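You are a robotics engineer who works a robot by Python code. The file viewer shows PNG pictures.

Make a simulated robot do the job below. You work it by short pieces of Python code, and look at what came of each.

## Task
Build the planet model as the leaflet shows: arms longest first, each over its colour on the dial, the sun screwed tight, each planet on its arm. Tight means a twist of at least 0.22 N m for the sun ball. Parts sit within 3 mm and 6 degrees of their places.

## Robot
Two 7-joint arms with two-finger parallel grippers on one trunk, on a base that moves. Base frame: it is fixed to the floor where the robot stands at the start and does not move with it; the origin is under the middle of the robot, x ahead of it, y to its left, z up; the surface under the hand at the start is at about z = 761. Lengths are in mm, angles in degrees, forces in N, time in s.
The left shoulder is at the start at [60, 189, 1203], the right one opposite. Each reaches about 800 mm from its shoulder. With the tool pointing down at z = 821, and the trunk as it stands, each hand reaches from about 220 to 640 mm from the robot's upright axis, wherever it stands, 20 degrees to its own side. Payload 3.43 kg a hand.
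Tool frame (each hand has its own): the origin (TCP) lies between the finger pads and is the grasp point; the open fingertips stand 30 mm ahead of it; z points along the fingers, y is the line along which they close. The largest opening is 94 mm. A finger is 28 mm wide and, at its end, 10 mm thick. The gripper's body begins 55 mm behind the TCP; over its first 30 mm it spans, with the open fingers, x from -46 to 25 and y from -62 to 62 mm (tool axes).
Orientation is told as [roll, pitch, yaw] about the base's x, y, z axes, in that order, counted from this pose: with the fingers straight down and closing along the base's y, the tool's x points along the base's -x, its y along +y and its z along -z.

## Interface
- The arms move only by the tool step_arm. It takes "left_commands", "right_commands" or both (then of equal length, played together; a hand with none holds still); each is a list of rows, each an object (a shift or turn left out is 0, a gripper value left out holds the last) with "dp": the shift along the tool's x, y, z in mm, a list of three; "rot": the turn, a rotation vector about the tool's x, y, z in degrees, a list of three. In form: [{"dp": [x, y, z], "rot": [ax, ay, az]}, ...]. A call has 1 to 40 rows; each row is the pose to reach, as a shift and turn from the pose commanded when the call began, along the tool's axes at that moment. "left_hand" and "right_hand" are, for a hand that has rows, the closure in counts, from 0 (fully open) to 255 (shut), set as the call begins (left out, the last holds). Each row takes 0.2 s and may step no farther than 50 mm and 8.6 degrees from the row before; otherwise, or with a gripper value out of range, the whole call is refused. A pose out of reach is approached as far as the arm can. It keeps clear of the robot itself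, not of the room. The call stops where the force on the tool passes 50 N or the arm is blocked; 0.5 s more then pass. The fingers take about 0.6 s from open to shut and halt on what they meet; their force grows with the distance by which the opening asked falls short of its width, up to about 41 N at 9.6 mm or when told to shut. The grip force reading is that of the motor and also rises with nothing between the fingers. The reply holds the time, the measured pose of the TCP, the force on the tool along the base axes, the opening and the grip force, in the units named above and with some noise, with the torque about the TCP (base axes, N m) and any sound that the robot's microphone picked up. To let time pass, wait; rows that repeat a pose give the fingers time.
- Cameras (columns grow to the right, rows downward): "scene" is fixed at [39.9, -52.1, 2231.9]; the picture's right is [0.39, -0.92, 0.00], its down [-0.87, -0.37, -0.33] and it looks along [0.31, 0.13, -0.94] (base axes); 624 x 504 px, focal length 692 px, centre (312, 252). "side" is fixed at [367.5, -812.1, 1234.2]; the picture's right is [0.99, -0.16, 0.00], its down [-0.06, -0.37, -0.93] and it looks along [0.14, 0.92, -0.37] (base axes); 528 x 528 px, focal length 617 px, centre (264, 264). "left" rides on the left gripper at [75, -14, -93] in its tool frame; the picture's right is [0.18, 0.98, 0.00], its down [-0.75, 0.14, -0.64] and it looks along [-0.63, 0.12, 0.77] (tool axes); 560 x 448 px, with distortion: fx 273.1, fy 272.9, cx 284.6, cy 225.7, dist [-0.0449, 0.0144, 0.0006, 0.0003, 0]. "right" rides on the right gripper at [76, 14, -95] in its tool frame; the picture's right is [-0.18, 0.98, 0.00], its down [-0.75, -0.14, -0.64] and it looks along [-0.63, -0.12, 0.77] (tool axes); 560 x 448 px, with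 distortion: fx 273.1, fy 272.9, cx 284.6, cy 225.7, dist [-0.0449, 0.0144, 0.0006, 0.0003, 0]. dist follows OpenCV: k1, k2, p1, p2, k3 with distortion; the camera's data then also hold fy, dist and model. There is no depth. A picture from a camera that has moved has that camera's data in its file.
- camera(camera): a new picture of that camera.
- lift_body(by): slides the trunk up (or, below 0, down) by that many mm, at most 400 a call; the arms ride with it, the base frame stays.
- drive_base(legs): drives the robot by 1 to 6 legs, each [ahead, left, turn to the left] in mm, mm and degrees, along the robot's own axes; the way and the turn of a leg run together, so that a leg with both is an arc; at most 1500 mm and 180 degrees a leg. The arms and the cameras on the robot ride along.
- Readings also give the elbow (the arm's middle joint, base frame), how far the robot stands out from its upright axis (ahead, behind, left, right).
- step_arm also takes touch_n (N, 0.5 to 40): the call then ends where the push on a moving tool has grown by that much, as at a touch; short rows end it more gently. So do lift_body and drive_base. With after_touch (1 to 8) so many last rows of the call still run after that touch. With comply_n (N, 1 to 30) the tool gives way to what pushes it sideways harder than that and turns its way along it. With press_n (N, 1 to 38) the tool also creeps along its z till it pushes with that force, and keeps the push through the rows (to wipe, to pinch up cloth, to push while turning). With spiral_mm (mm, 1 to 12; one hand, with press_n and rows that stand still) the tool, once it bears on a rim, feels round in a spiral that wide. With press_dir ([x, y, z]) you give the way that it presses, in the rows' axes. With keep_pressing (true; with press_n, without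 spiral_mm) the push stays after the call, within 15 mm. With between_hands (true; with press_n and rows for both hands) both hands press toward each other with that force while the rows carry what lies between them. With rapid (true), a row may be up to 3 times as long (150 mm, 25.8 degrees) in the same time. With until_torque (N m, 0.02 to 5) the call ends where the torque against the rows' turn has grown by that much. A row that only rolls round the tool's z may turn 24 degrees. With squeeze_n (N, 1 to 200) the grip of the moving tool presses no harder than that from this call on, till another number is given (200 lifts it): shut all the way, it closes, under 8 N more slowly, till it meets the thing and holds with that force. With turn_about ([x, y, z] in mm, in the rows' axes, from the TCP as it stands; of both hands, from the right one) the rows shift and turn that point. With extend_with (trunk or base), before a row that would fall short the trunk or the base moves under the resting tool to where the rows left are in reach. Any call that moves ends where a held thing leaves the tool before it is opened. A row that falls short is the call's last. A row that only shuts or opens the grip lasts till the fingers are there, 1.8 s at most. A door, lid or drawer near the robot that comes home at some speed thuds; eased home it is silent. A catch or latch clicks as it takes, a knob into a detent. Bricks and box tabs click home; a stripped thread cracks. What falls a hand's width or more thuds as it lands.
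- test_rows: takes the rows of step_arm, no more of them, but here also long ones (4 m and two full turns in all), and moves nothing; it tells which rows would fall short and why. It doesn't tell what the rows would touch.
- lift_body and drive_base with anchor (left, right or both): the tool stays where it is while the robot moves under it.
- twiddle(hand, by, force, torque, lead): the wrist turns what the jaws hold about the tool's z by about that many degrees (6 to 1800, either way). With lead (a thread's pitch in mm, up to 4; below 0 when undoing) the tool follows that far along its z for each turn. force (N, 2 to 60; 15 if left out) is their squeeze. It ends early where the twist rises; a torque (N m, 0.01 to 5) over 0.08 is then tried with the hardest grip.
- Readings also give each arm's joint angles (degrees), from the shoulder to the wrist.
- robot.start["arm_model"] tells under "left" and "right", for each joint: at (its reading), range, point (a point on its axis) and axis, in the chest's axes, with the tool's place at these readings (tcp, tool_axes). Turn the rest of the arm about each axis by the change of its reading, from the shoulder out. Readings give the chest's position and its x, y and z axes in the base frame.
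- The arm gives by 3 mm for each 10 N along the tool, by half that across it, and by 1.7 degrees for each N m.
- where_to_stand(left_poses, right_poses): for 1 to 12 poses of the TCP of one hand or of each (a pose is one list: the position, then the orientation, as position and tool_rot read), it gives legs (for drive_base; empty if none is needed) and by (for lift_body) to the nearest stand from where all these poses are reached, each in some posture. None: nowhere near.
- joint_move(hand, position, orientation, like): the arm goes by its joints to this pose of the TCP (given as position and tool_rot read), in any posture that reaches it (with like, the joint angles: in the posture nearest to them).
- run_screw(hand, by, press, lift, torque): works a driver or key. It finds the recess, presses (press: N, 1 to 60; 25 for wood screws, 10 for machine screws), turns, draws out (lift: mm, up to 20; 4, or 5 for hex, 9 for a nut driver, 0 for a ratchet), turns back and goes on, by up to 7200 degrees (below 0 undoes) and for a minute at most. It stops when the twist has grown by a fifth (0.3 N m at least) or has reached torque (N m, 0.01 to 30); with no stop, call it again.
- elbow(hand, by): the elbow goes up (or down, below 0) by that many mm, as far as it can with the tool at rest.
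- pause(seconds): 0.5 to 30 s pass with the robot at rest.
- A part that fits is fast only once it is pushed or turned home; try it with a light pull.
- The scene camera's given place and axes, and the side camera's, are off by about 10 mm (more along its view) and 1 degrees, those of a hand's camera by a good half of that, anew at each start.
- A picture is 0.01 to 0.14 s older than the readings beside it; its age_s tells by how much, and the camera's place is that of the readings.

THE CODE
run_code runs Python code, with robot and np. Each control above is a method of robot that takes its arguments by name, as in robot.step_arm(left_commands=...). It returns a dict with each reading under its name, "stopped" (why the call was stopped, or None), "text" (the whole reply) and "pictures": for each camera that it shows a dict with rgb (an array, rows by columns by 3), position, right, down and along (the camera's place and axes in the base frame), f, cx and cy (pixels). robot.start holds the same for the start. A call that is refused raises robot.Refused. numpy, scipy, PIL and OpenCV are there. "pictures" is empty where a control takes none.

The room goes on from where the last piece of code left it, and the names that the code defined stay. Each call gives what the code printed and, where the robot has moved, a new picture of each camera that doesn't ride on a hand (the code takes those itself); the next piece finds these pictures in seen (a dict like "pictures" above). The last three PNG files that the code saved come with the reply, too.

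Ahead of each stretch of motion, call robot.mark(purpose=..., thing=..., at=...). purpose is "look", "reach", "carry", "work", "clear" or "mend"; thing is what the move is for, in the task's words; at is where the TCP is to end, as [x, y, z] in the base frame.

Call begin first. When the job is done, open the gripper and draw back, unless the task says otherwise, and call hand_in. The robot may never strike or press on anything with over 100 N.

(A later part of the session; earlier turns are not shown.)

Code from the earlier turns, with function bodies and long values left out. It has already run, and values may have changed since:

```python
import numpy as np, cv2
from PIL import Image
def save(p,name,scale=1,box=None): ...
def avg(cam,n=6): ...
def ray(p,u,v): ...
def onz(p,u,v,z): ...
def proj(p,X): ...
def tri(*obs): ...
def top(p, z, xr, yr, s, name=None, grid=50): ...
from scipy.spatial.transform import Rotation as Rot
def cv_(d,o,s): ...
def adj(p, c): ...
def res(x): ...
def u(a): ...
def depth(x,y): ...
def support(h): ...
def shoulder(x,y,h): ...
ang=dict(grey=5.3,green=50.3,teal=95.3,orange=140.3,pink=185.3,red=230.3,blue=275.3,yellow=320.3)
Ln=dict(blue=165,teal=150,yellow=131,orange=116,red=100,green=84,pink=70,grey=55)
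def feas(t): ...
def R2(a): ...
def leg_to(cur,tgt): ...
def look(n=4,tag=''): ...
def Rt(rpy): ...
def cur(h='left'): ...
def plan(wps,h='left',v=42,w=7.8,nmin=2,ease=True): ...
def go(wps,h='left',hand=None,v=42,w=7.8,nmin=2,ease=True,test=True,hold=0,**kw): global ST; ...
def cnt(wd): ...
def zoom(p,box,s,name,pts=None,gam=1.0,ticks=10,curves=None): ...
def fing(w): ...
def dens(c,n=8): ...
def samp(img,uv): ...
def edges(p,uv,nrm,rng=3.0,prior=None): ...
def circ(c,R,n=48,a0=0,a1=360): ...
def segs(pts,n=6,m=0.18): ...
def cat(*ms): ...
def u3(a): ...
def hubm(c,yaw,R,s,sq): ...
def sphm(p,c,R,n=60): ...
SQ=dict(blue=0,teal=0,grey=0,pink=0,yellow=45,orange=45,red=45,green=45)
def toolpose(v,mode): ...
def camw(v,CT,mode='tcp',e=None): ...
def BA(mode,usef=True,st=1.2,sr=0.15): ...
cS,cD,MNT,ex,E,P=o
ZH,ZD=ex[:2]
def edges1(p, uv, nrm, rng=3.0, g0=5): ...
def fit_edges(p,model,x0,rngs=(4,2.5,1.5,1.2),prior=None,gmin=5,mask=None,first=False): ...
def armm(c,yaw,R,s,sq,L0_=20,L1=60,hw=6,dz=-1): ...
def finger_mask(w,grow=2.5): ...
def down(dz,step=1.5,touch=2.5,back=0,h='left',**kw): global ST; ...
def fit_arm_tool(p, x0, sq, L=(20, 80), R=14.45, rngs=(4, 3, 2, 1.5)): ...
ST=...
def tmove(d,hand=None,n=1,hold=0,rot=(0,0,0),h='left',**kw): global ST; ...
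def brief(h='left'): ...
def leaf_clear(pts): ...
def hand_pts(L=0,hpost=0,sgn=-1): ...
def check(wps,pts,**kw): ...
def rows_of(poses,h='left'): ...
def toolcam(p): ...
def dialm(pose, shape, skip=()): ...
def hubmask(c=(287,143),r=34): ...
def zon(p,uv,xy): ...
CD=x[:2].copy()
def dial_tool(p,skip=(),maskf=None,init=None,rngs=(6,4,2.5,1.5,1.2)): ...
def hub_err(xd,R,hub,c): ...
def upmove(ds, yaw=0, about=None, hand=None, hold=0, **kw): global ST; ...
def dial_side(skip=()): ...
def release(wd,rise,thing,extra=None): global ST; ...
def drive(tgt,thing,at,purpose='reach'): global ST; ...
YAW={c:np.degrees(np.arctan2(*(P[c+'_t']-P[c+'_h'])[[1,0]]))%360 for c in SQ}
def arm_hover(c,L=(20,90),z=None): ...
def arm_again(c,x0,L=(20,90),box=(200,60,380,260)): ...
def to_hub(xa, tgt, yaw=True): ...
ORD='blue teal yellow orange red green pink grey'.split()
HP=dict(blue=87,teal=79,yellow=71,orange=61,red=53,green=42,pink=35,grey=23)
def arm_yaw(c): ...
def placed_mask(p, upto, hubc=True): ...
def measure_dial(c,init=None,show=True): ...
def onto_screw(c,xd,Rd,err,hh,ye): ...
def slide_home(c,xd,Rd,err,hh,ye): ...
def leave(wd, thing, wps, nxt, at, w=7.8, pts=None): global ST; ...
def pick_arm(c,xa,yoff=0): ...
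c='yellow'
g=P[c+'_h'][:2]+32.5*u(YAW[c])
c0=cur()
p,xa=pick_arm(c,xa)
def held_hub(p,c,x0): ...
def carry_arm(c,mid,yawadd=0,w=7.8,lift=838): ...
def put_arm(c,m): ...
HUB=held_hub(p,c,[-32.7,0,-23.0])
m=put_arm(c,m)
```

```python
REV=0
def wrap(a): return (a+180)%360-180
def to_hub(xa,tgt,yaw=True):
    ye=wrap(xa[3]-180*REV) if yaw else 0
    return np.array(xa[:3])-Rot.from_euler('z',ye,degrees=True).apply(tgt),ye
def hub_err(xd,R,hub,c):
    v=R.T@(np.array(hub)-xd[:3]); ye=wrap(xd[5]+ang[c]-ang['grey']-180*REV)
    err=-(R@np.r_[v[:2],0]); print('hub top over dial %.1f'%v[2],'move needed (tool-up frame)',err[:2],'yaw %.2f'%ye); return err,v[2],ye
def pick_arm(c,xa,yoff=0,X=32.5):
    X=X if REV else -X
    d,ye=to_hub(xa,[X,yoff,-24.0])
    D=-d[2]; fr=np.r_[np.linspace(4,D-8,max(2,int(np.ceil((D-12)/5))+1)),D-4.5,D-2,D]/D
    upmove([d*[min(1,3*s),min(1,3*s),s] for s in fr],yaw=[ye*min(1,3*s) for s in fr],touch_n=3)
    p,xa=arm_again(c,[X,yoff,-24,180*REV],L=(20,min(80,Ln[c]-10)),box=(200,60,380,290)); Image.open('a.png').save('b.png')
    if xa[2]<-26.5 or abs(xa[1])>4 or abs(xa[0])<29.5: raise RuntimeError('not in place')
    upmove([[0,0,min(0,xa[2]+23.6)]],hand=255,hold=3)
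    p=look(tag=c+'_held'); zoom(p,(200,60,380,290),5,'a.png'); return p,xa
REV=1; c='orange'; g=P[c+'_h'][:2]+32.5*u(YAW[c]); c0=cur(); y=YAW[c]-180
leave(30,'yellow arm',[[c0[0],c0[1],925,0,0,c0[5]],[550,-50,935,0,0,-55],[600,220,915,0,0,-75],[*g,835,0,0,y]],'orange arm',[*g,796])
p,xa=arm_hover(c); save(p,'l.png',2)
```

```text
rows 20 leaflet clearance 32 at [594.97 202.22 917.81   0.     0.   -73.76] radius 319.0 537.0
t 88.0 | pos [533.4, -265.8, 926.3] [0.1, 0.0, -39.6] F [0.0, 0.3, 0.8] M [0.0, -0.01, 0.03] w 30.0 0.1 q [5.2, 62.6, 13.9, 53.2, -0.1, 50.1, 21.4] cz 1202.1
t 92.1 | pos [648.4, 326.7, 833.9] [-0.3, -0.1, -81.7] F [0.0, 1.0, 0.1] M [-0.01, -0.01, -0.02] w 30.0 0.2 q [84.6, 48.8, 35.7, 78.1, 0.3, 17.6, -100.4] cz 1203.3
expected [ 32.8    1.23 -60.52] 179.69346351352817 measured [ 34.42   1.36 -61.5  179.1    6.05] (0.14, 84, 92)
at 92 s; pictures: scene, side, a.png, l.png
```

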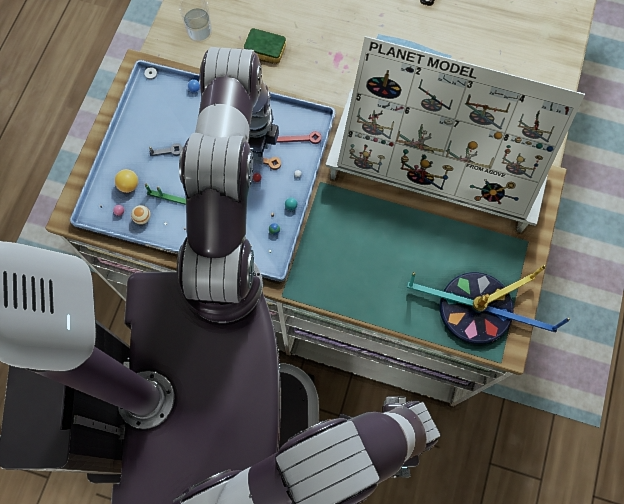

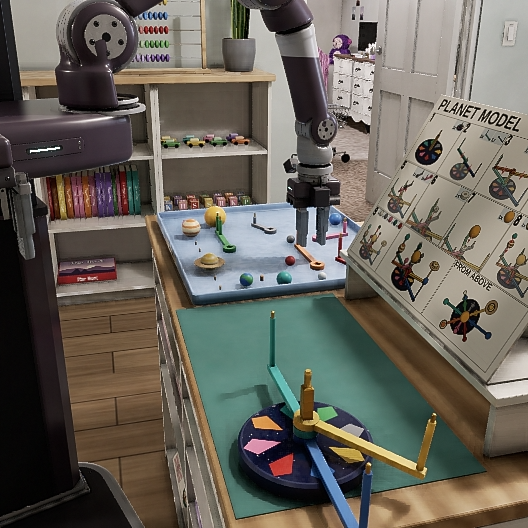

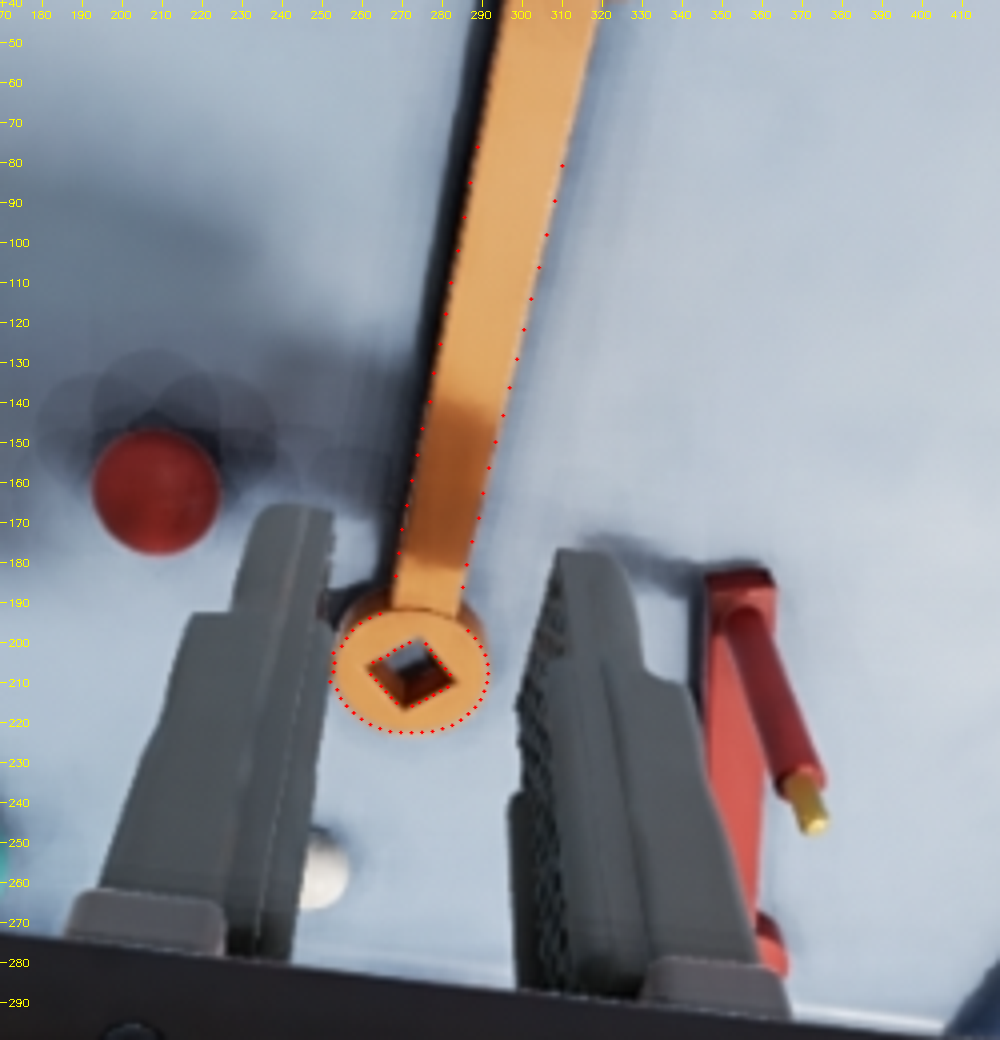

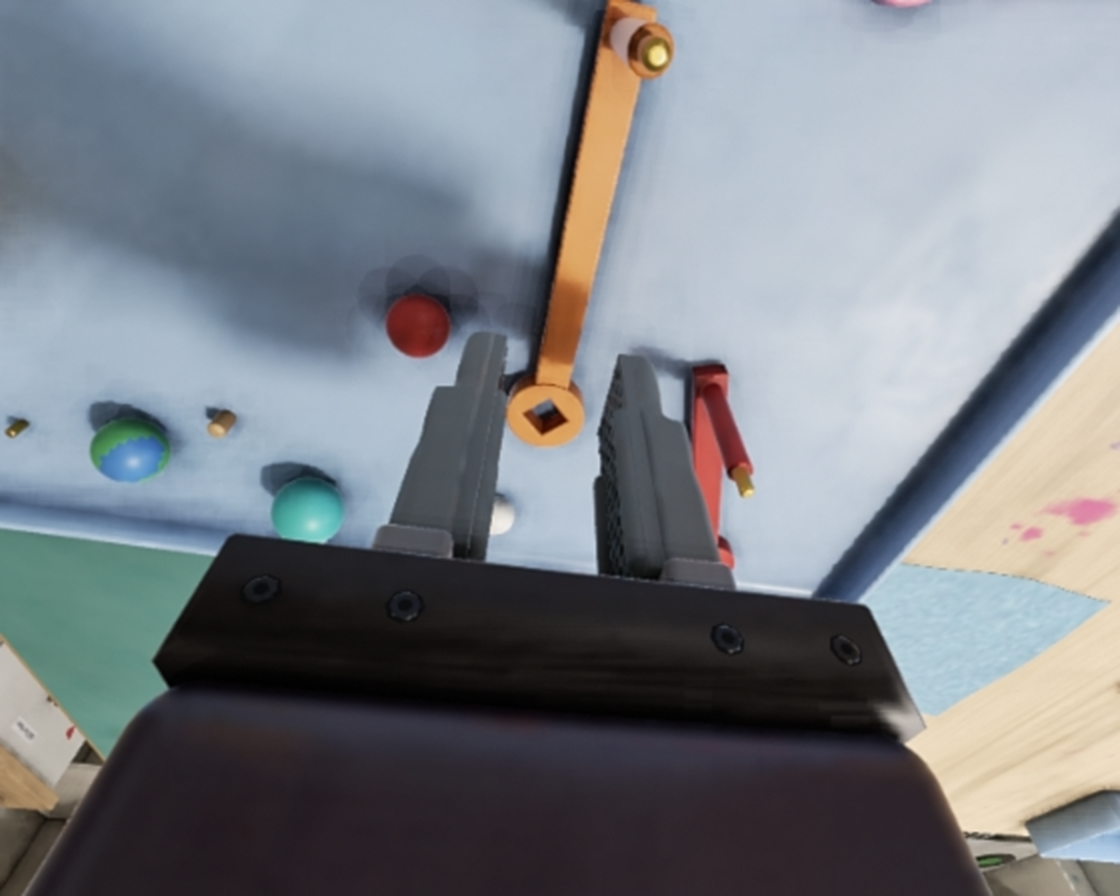

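```python
p,xa=pick_arm(c,xa); save(p,'l.png',2)
```

```text
t 95.0 | pos [651.7, 324.8, 796.8] [-0.4, 0.0, -82.6] F [-0.4, 0.9, 0.0] M [0.01, -0.01, 0.04] w 30.0 0.0 q [84.2, 56.2, 35.2, 72.6, 0.0, 16.3, -100.8] cz 1203.3
  >> ["stopped in row 10 (left hand): the force on the tool changed by as much as was asked; the commanded pose now lies on the row's line, as far along as the tool got"]
expected [ 32.5   0.  -24.  180. ] measured [ 33.28  -1.28 -23.94 180.21   6.05] (0.19, 75, 92)
t 96.1 | pos [651.3, 325.1, 796.7] [-0.3, 0.1, -82.6] F [-0.2, 1.7, 1.6] M [0.06, 0.0, 0.0] w 10.7 41.3 q [84.2, 56.2, 35.2, 72.5, -0.3, 16.4, -100.3] cz 1203.3
at 96 s; pictures: scene, side, b.png, a.png, l.png
```

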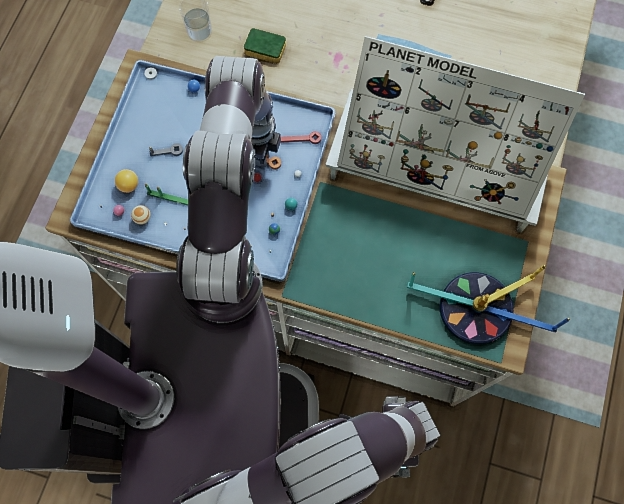

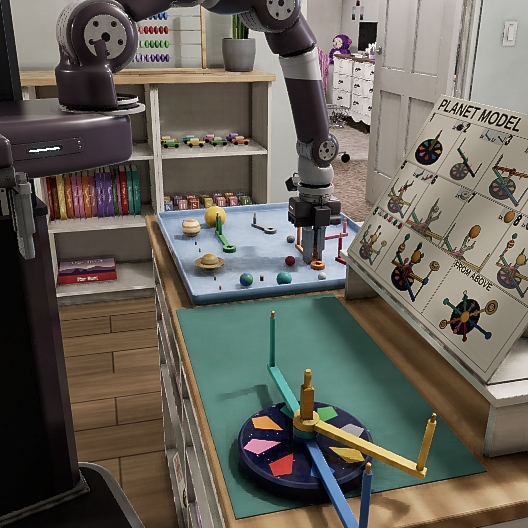

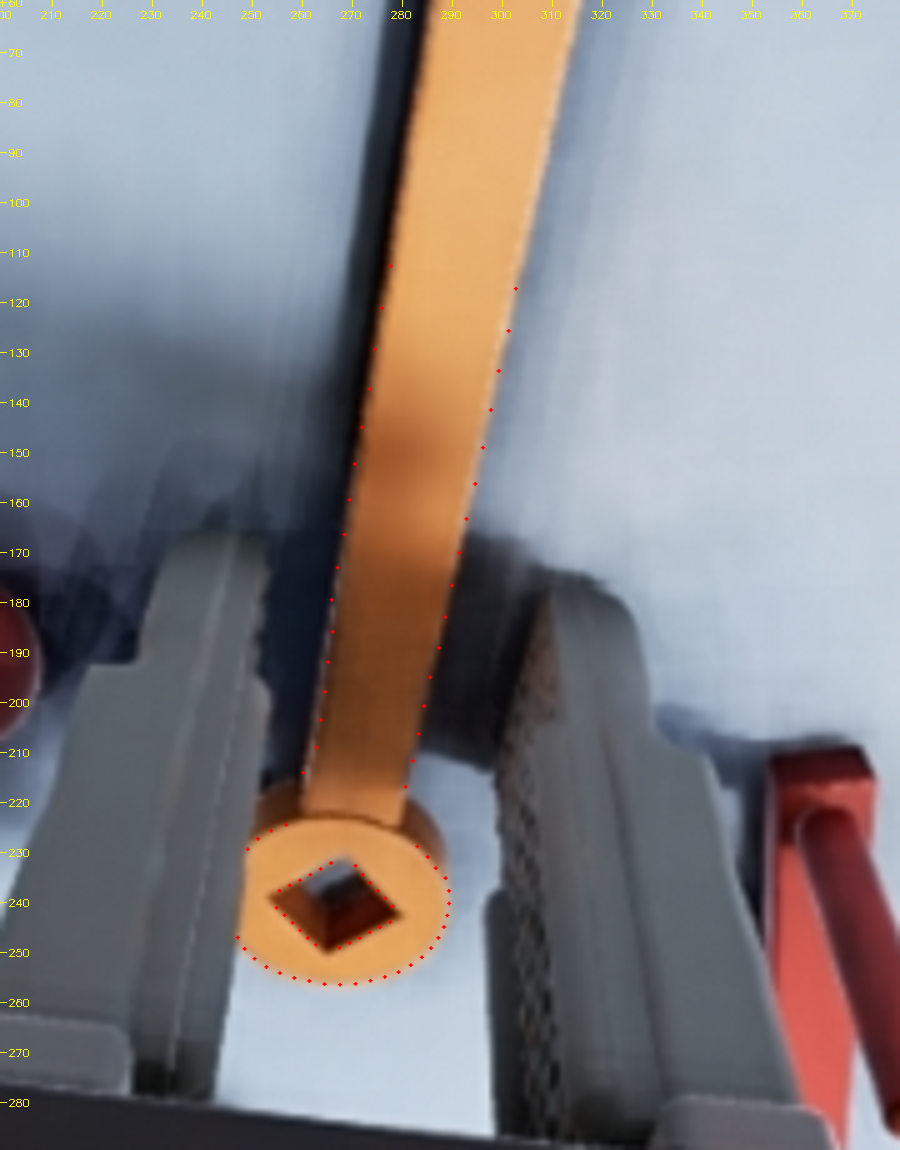

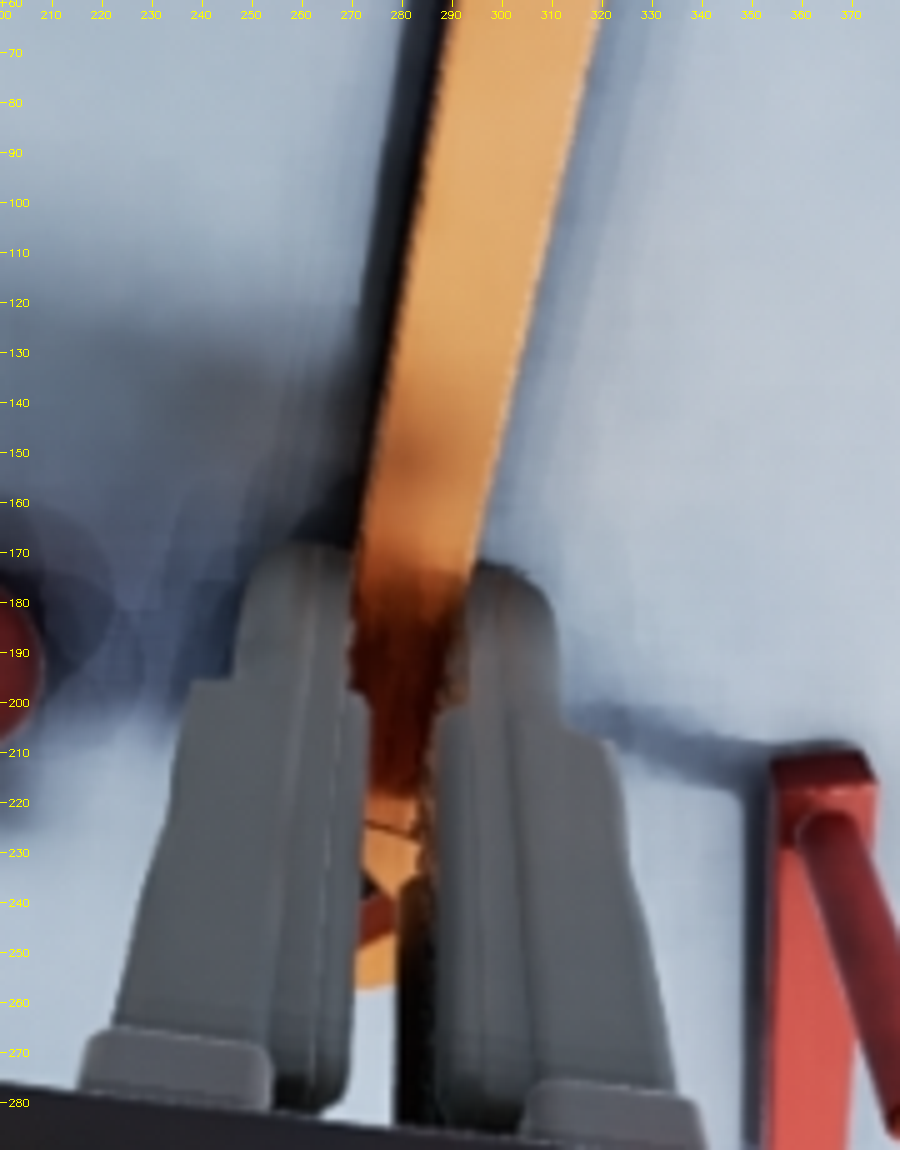

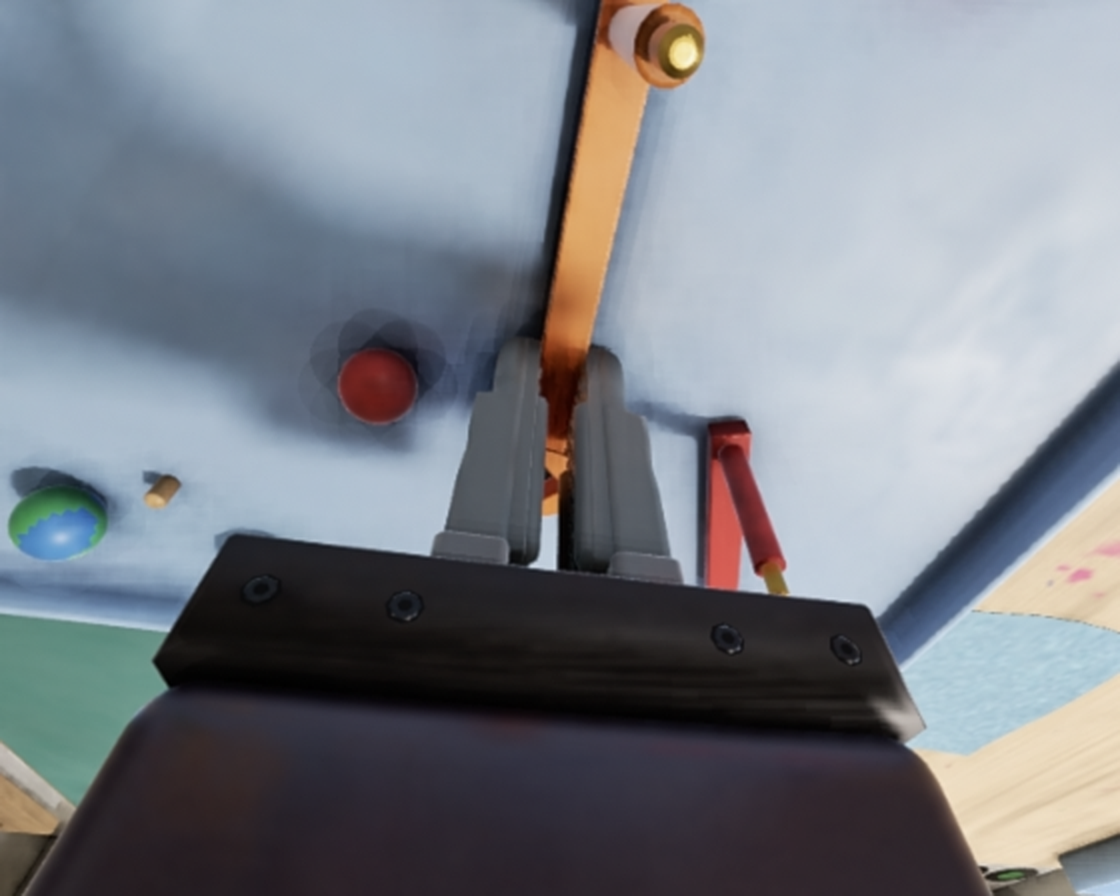

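```python
qq=toolcam(p)
for Z in(-22,-23,-24):
    x,e,inf=fit_edges(qq,lambda x:circ(np.r_[x[:2],Z+61-10],x[2],40),[*onz(qq,335,23,Z+51)[:2],4],rngs=(3,2,1.5)); 
    x2,e2,inf2=fit_edges(qq,lambda x:circ(np.r_[x[:2],Z+61],x[2],40),[*onz(qq,341.3,25.8,Z+61)[:2],1.3],rngs=(2,1.5)); 
    print(Z,'post',x,inf,'pin',x2,inf2,'hub far edge',onz(qq,273,257.2,Z)[0]-14.45)
print({k:np.linalg.norm((P[k+'_t']-P[k+'_h'])[:2]).round(1) for k in ORD})
zoom(p,(290,0,370,60),10,'a.png',pts=np.r_[e,e2]);
```

```text
-22 post [-85.09  -0.14   3.98] (0.14, 36, 40) pin [-85.12  -0.22   1.35] (0.06, 38, 40) hub far edge 31.14941622561965
-23 post [-85.07   0.02   4.03] (0.14, 36, 40) pin [-85.1   -0.04   1.37] (0.06, 38, 40) hub far edge 32.1949195676939
-24 post [-85.05   0.18   4.08] (0.14, 36, 40) pin [-85.08   0.14   1.39] (0.06, 38, 40) hub far edge 33.24042290976821
{'blue': np.float64(165.3), 'teal': np.float64(150.5), 'yellow': np.float64(132.0), 'orange': np.float64(116.2), 'red': np.float64(99.8), 'green': np.float64(84.6), 'pink': np.float64(69.1), 'grey': np.float64(56.6)}
at 96 s; pictures: a.png
```

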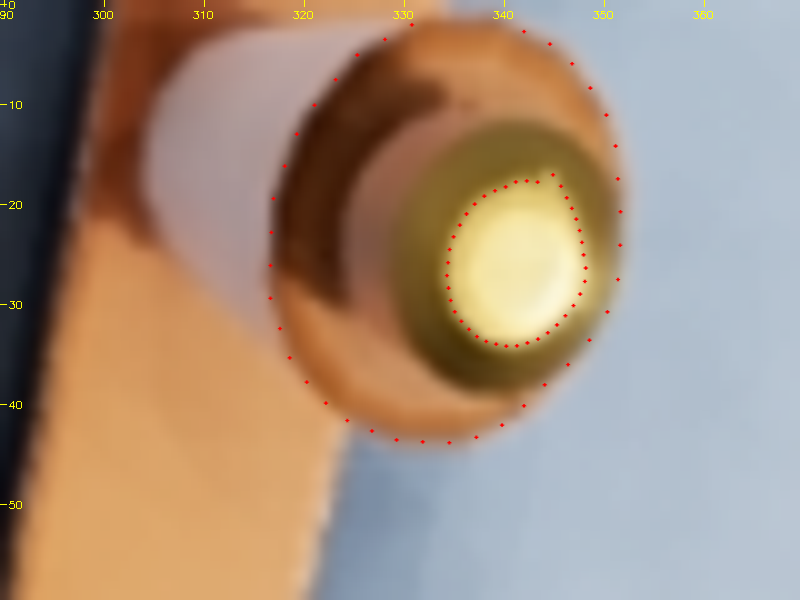

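```python
HUB=np.array([31.5,0,-22.3])
_pm=placed_mask
def placed_mask(p,upto,hubc=True):
    f0=_pm(p,upto,hubc)
    if not (REV and hubc): return f0
    c=ORD[upto]; im=np.zeros((448,560),np.uint8); qq=toolcam(p); L=113 if c=='green' else Ln[c]
    for pts in ([HUB+[-s,t,z] for s in(0,min(L+7,120)) for t in(-7.5,7.5) for z in(0,-9)],[HUB+[-L+s,t,z] for s in(-5,5) for t in(-5,5) for z in(0,HP[c])]):
        cv2.fillConvexPoly(im,cv2.convexHull(np.round(np.clip(proj(qq,np.array(pts)),-2000,2000)).astype(np.int32)),1)
    return lambda uv:f0(uv)&(im[np.clip(np.round(uv[:,1]).astype(int),0,447),np.clip(np.round(uv[:,0]).astype(int),0,559)]==0)
def measure_dial(c,init=None,show=True):
    p=look(tag=c+'_dial'); k=ORD.index(c)
    xd,Rd,e=dial_tool(p,maskf=placed_mask(p,k),init=init,rngs=(7,4,2.5,1.5,1.2)); err,hh,ye=hub_err(xd,Rd,HUB,c); qq=toolcam(p)
    if show: zoom(p,(150,60,430,300) if REV else (150,0,430,230),4,'a.png',pts=e,curves=[proj(qq,xd[:3]+(circ(np.array([0,0,90.5]),4,40,0,369)[0])@Rd.T)],gam=0.8)
    return p,xd,Rd,err,hh,ye
def carry_arm(c,mid,yawadd=0,w=7.8,lift=838):
    yaw=arm_yaw(c)+yawadd; g=CD-HUB[0]*u(yaw); c0=cur()
    wps=[[c0[0],c0[1],lift,0,0,c0[5]]]+mid+[[*g,924,0,0,yaw]]
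    pts=hand_pts(113 if c=='green' else Ln[c],HP[c],1 if REV else -1); pts=np.r_[pts,[[-HUB[0]+s,t,27] for s in(-15,15) for t in(-15,15)]]
    assert check(wps,pts,w=w)>22
    robot.mark(purpose='carry',thing=c+' arm',at=[float(g[0]),float(g[1]),815.+9*ORD.index(c)])
    go(wps,w=w); return measure_dial(c)
m=carry_arm(c,[[585,245,910,0,0,-72],[515,0,945,0,0,-52]],-180)
d,_=dial_side(); zoom(d,(230,300,400,470),5,'c.png');
```

```text
rows 18 leaflet clearance 46 at [588.47 251.3  907.81   0.     0.   -72.71] radius 286.0 481.0
t 100.1 | pos [481.0, -225.6, 926.0] [0.2, -0.2, -39.6] F [-0.6, 0.4, -0.2] M [-0.03, -0.02, -0.02] w 10.7 41.0 q [2.0, 48.7, 23.3, 70.3, -0.4, 37.5, 24.8] cz 1202.8
dial in tool [  33.      2.97 -143.82   -0.15    0.21   45.05] (0.08, 109, 224) tilt by reading -0.2 0.2
hub top over dial 121.5 move needed (tool-up frame) [1.95 3.29] yaw 0.05
dial by side cam [ 509.49 -246.63    5.54] (0.13, 185, 224)
at 100 s; pictures: scene, side, a.png, c.png
```

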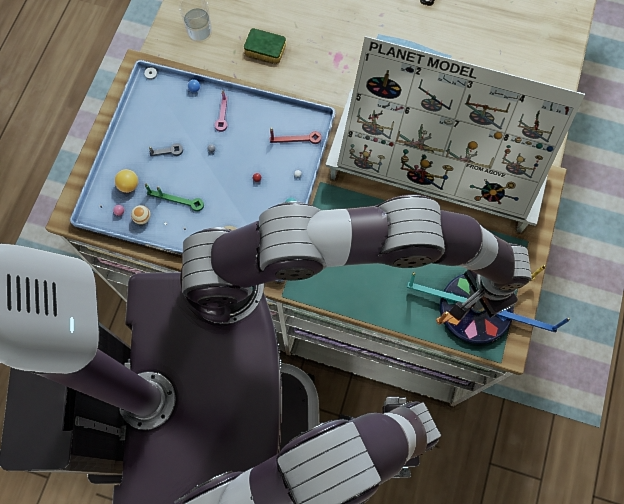

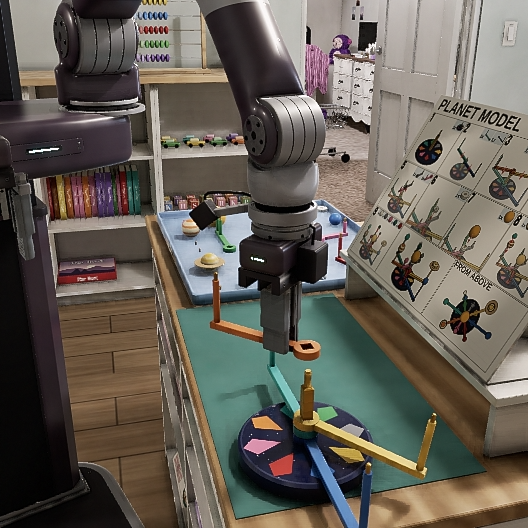

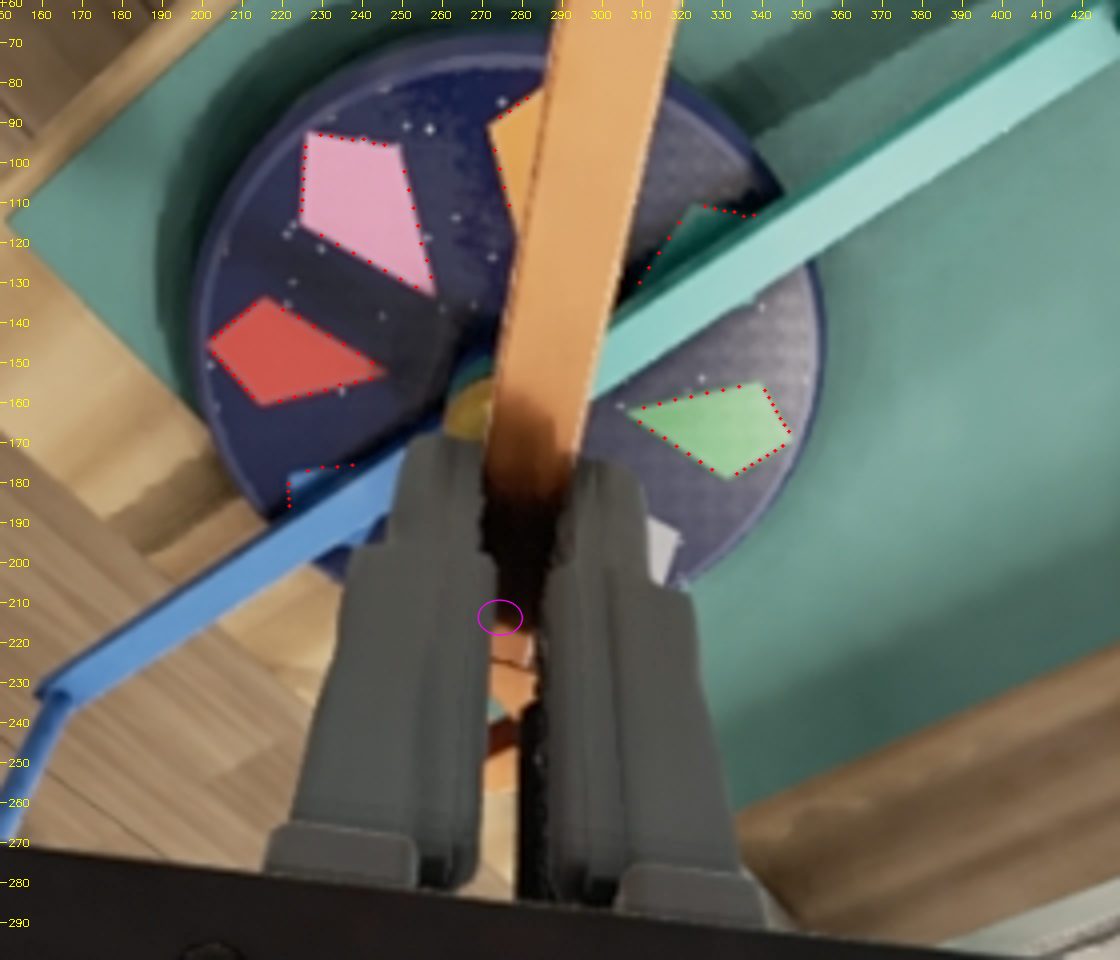

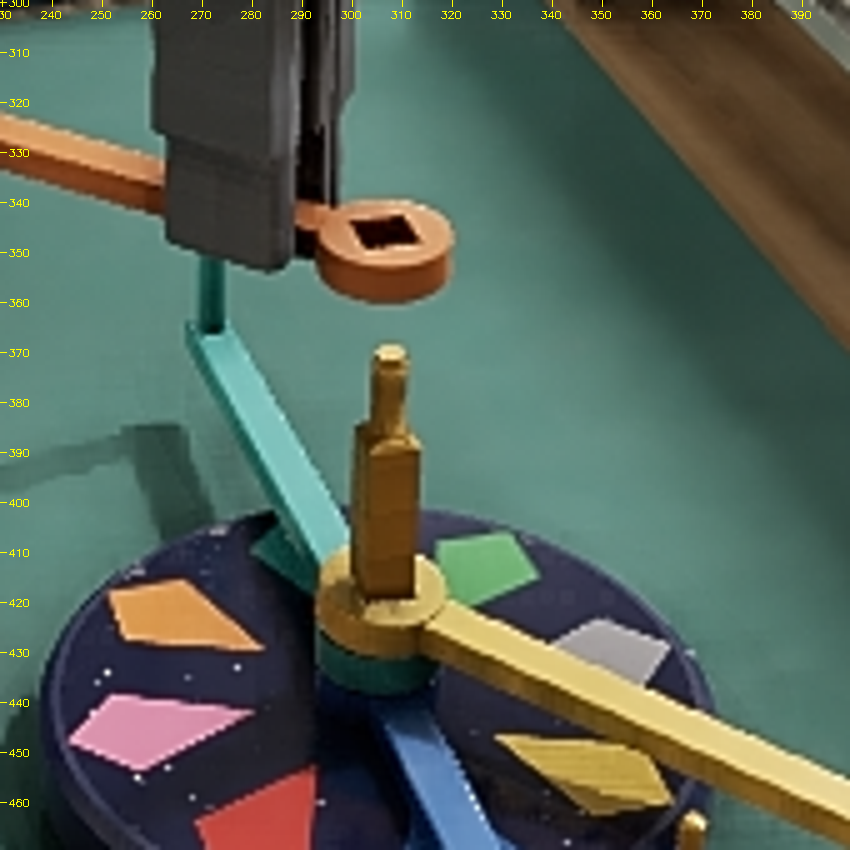

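```python
def side_hub(c,m):
    p,xd,Rd,err,hh,ye=m; d=adj(avg('side',3),cD); yaw=p['rot'][2]
    ew=np.r_[R2(yaw)@err[:2],0]; h0=np.r_[CD,ZD+hh]-ew
    x,e,inf=fit_edges(d,lambda x:armm(np.r_[x[:2],h0[2]],arm_yaw(c),14.45,6.42,SQ[c],0,0),h0[:2],rngs=(3,2,1.2))
    print('side cam: move needed (world)',CD-x,'hand cam',ew[:2],inf); zoom(d,(270,320,345,400),10,'c.png',pts=e); return R2(-yaw)@(CD-x)
print(side_hub(c,m))
```

```text
side cam: move needed (world) [ 2.49 -0.35] hand cam [3.6  1.29] (0.13, 60, 60)
[2.14 1.32]
at 100 s; pictures: c.png
```

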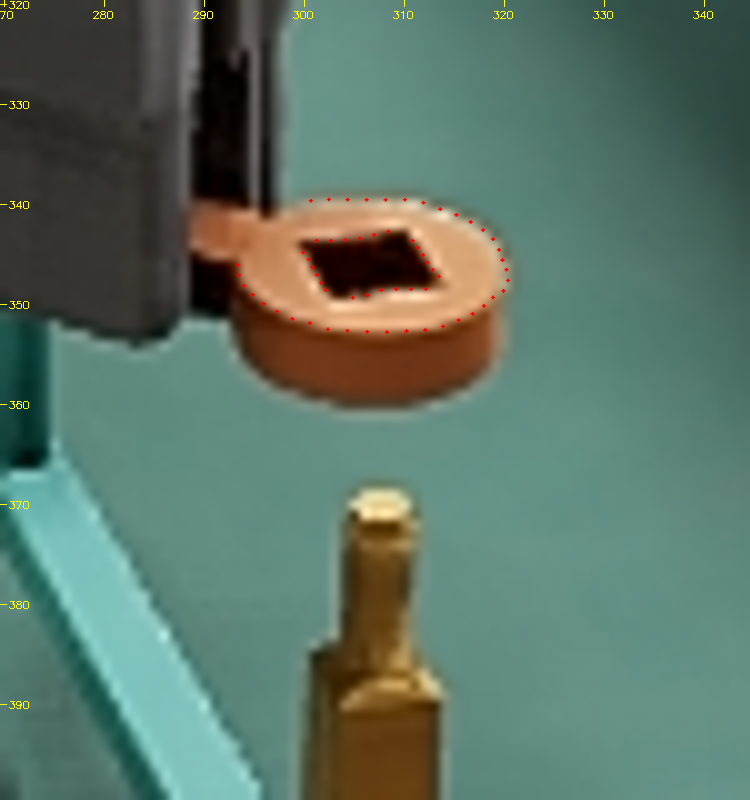

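```python
m=list(m); m[3]=np.array([2.0,2.7,0])
m=onto_screw(c,*m[1:]); Image.open('a.png').save('b.png'); print(side_hub(c,m))
assert np.linalg.norm(m[3])<2.8
m=slide_home(c,*m[1:])
d,_=dial_side(); zoom(d,(200,300,440,528),4,'c.png');
```

```text
t 102.4 | pos [484.7, -224.2, 886.1] [0.1, -0.2, -39.6] F [-0.7, -0.4, -0.4] M [-0.05, -0.02, -0.01] w 10.7 41.0 q [2.6, 54.2, 23.8, 67.0, -0.4, 34.7, 24.3] cz 1202.8
dial in tool [  30.28   -1.27 -105.84   -0.06    0.17   45.05] (0.08, 108, 224) tilt by reading -0.1 0.2
hub top over dial 83.5 move needed (tool-up frame) [-0.97 -1.19] yaw 0.05
side cam: move needed (world) [-2.3  -1.33] hand cam [-1.5 -0.3] (0.16, 53, 60)
[-0.92 -2.49]
t 104.1 | pos [483.9, -225.2, 879.5] [0.2, 0.1, -39.6] F [-1.5, 1.3, -2.6] M [0.03, 0.05, 0.07] w 10.7 40.9 q [2.4, 55.3, 23.7, 66.2, -0.3, 34.7, 24.4] cz 1202.6
  >> ["stopped in row 6 (left hand): the force on the tool changed by as much as was asked; the commanded pose now lies on the row's line, as far along as the tool got"]
dial in tool [ 25.29   1.03 -52.9   -0.58  -0.15  47.  ] (0.36, 28, 224) tilt by reading -0.2 -0.1
hub top over dial 30.6 move needed (tool-up frame) [-6.29  1.34] yaw 2.00
dial by side cam [ 509.52 -246.6     5.54] (0.14, 184, 224)
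at 104 s; pictures: scene, side, b.png, a.png, c.png
```

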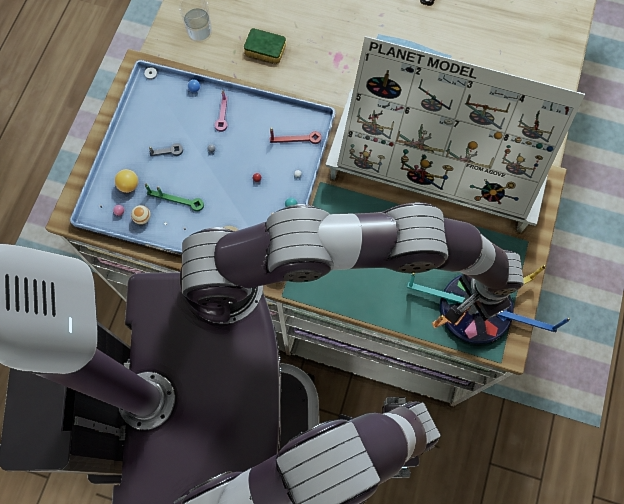

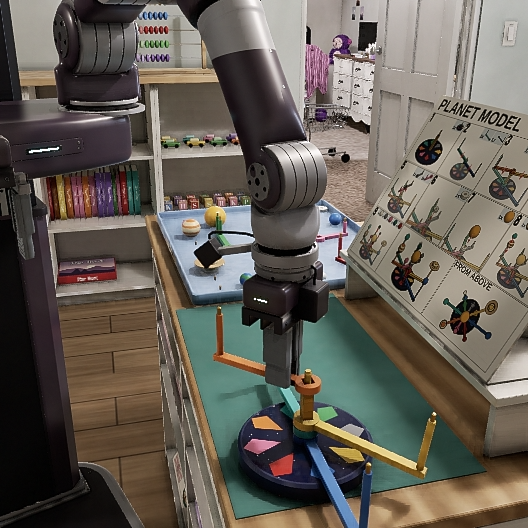

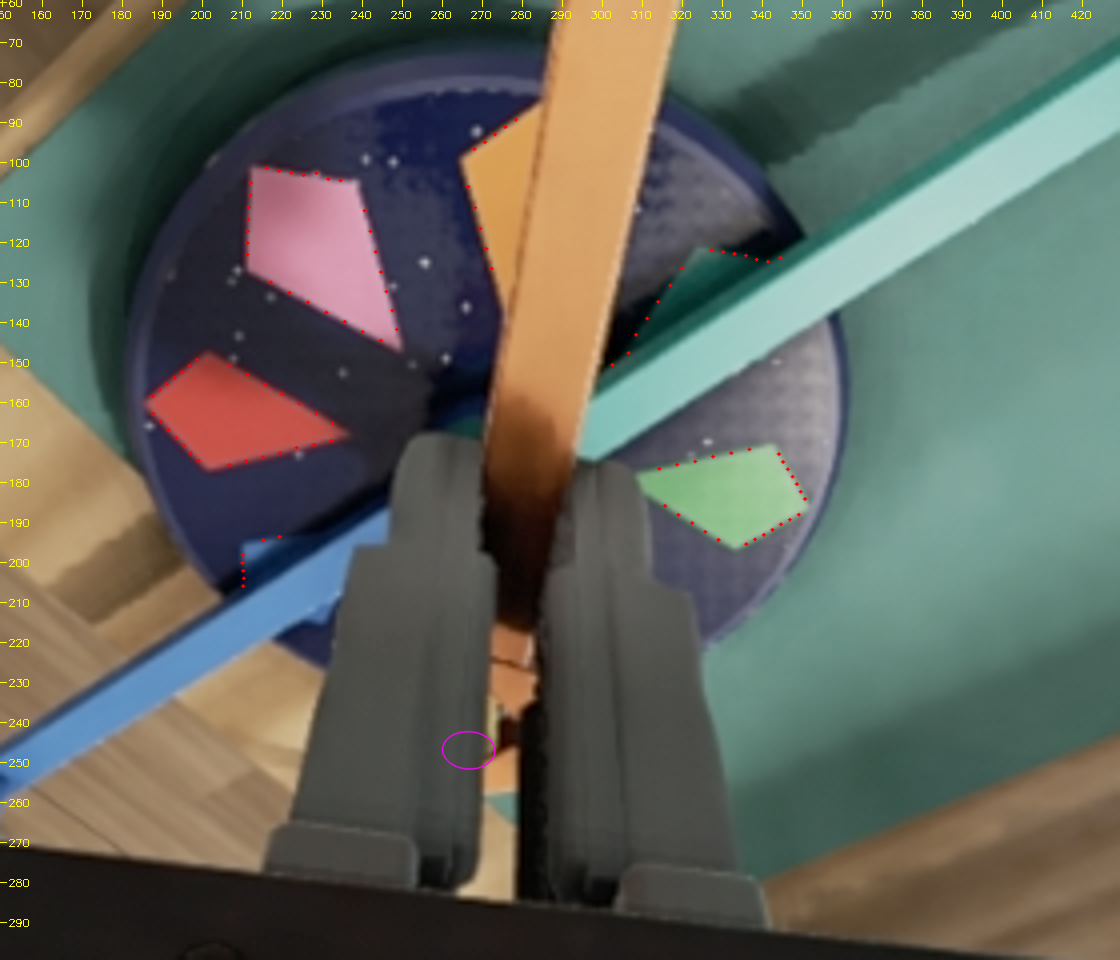

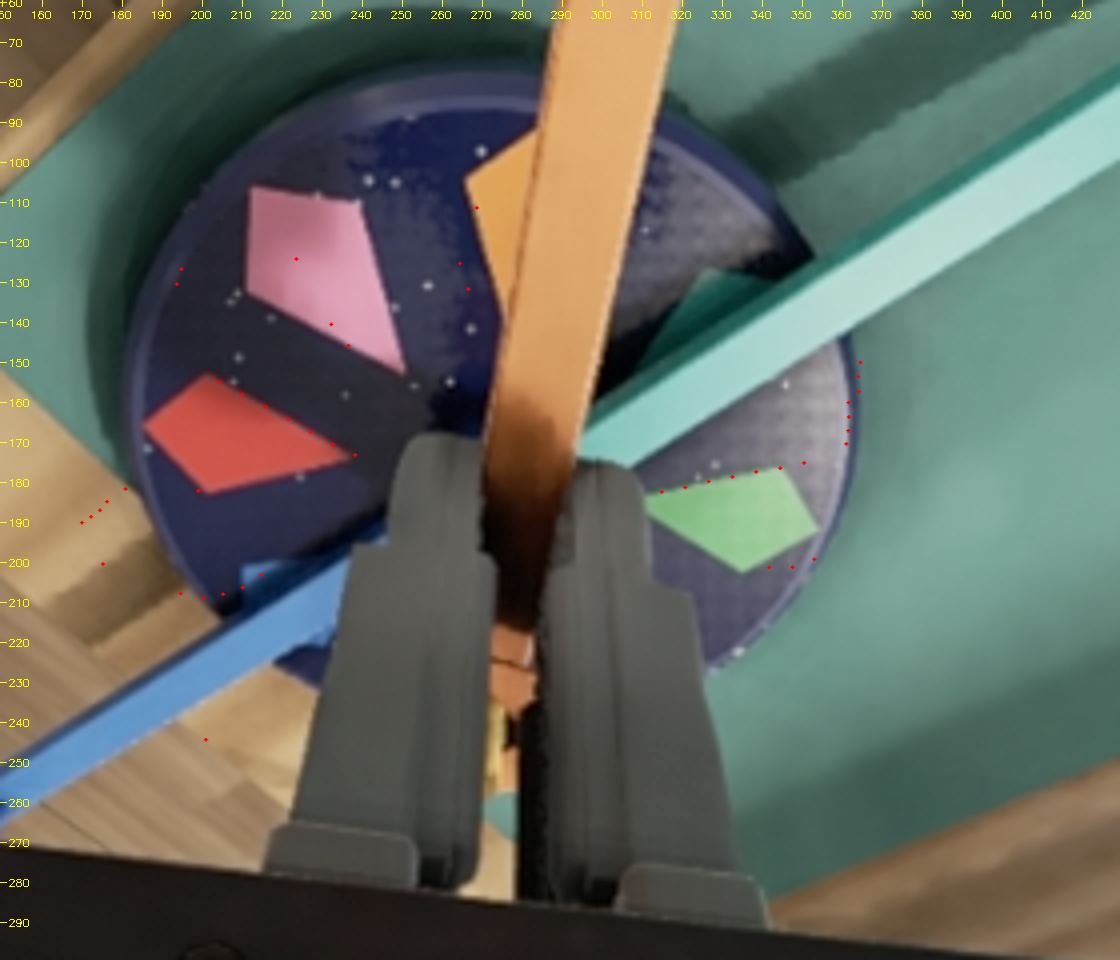

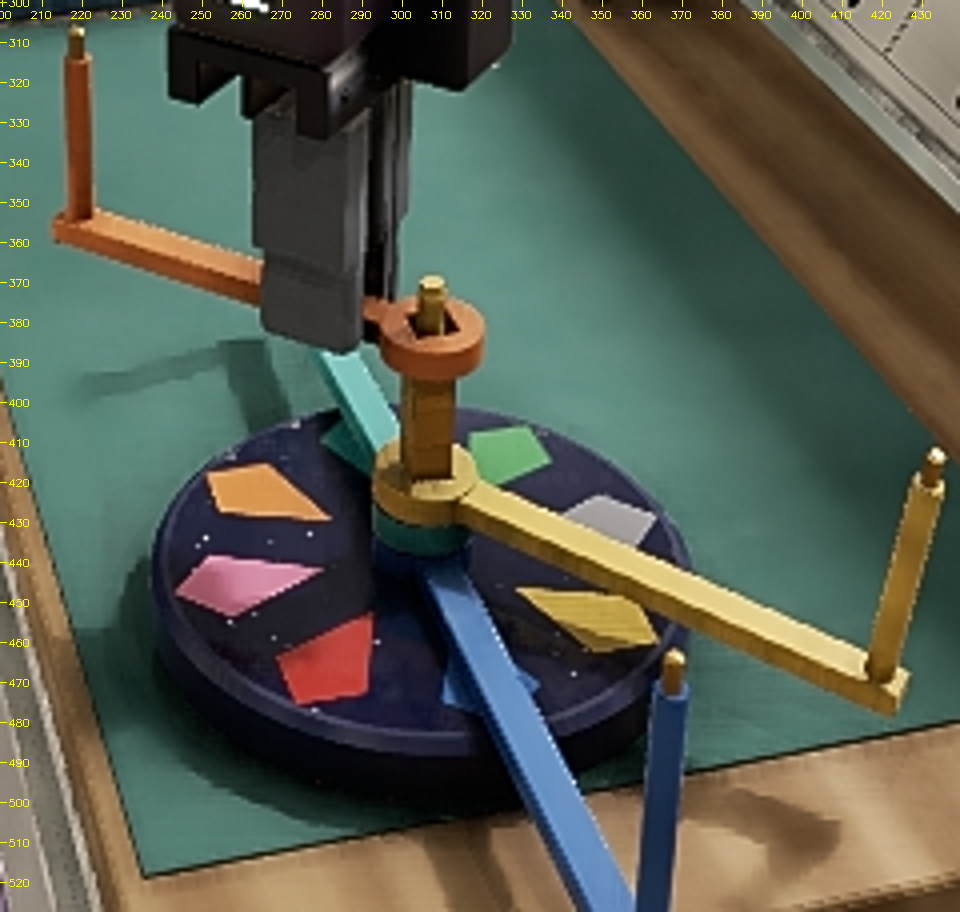

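```python
m=measure_dial(c,init=np.array([31,0,-99.3,0,0,45])); print(side_hub(c,m))
ST=robot.pause(seconds=0.6); brief()
```

```text
dial in tool [ 31.9    0.07 -99.37  -0.1   -0.12  45.05] (0.08, 102, 224) tilt by reading -0.2 -0.1
hub top over dial 77.1 move needed (tool-up frame) [0.25 0.2 ] yaw 0.05
side cam: move needed (world) [-0.53 -1.21] hand cam [ 0.32 -0.  ] (0.11, 53, 60)
[ 0.37 -1.27]
t 104.7 | pos [483.9, -225.1, 879.5] [0.1, -0.1, -39.7] F [-2.5, 1.6, -0.2] M [0.01, 0.05, -0.02] w 10.7 41.0 q [2.4, 55.1, 23.9, 66.5, -0.3, 34.3, 24.3] cz 1202.6
at 105 s; pictures: scene, side, a.png, c.png
```

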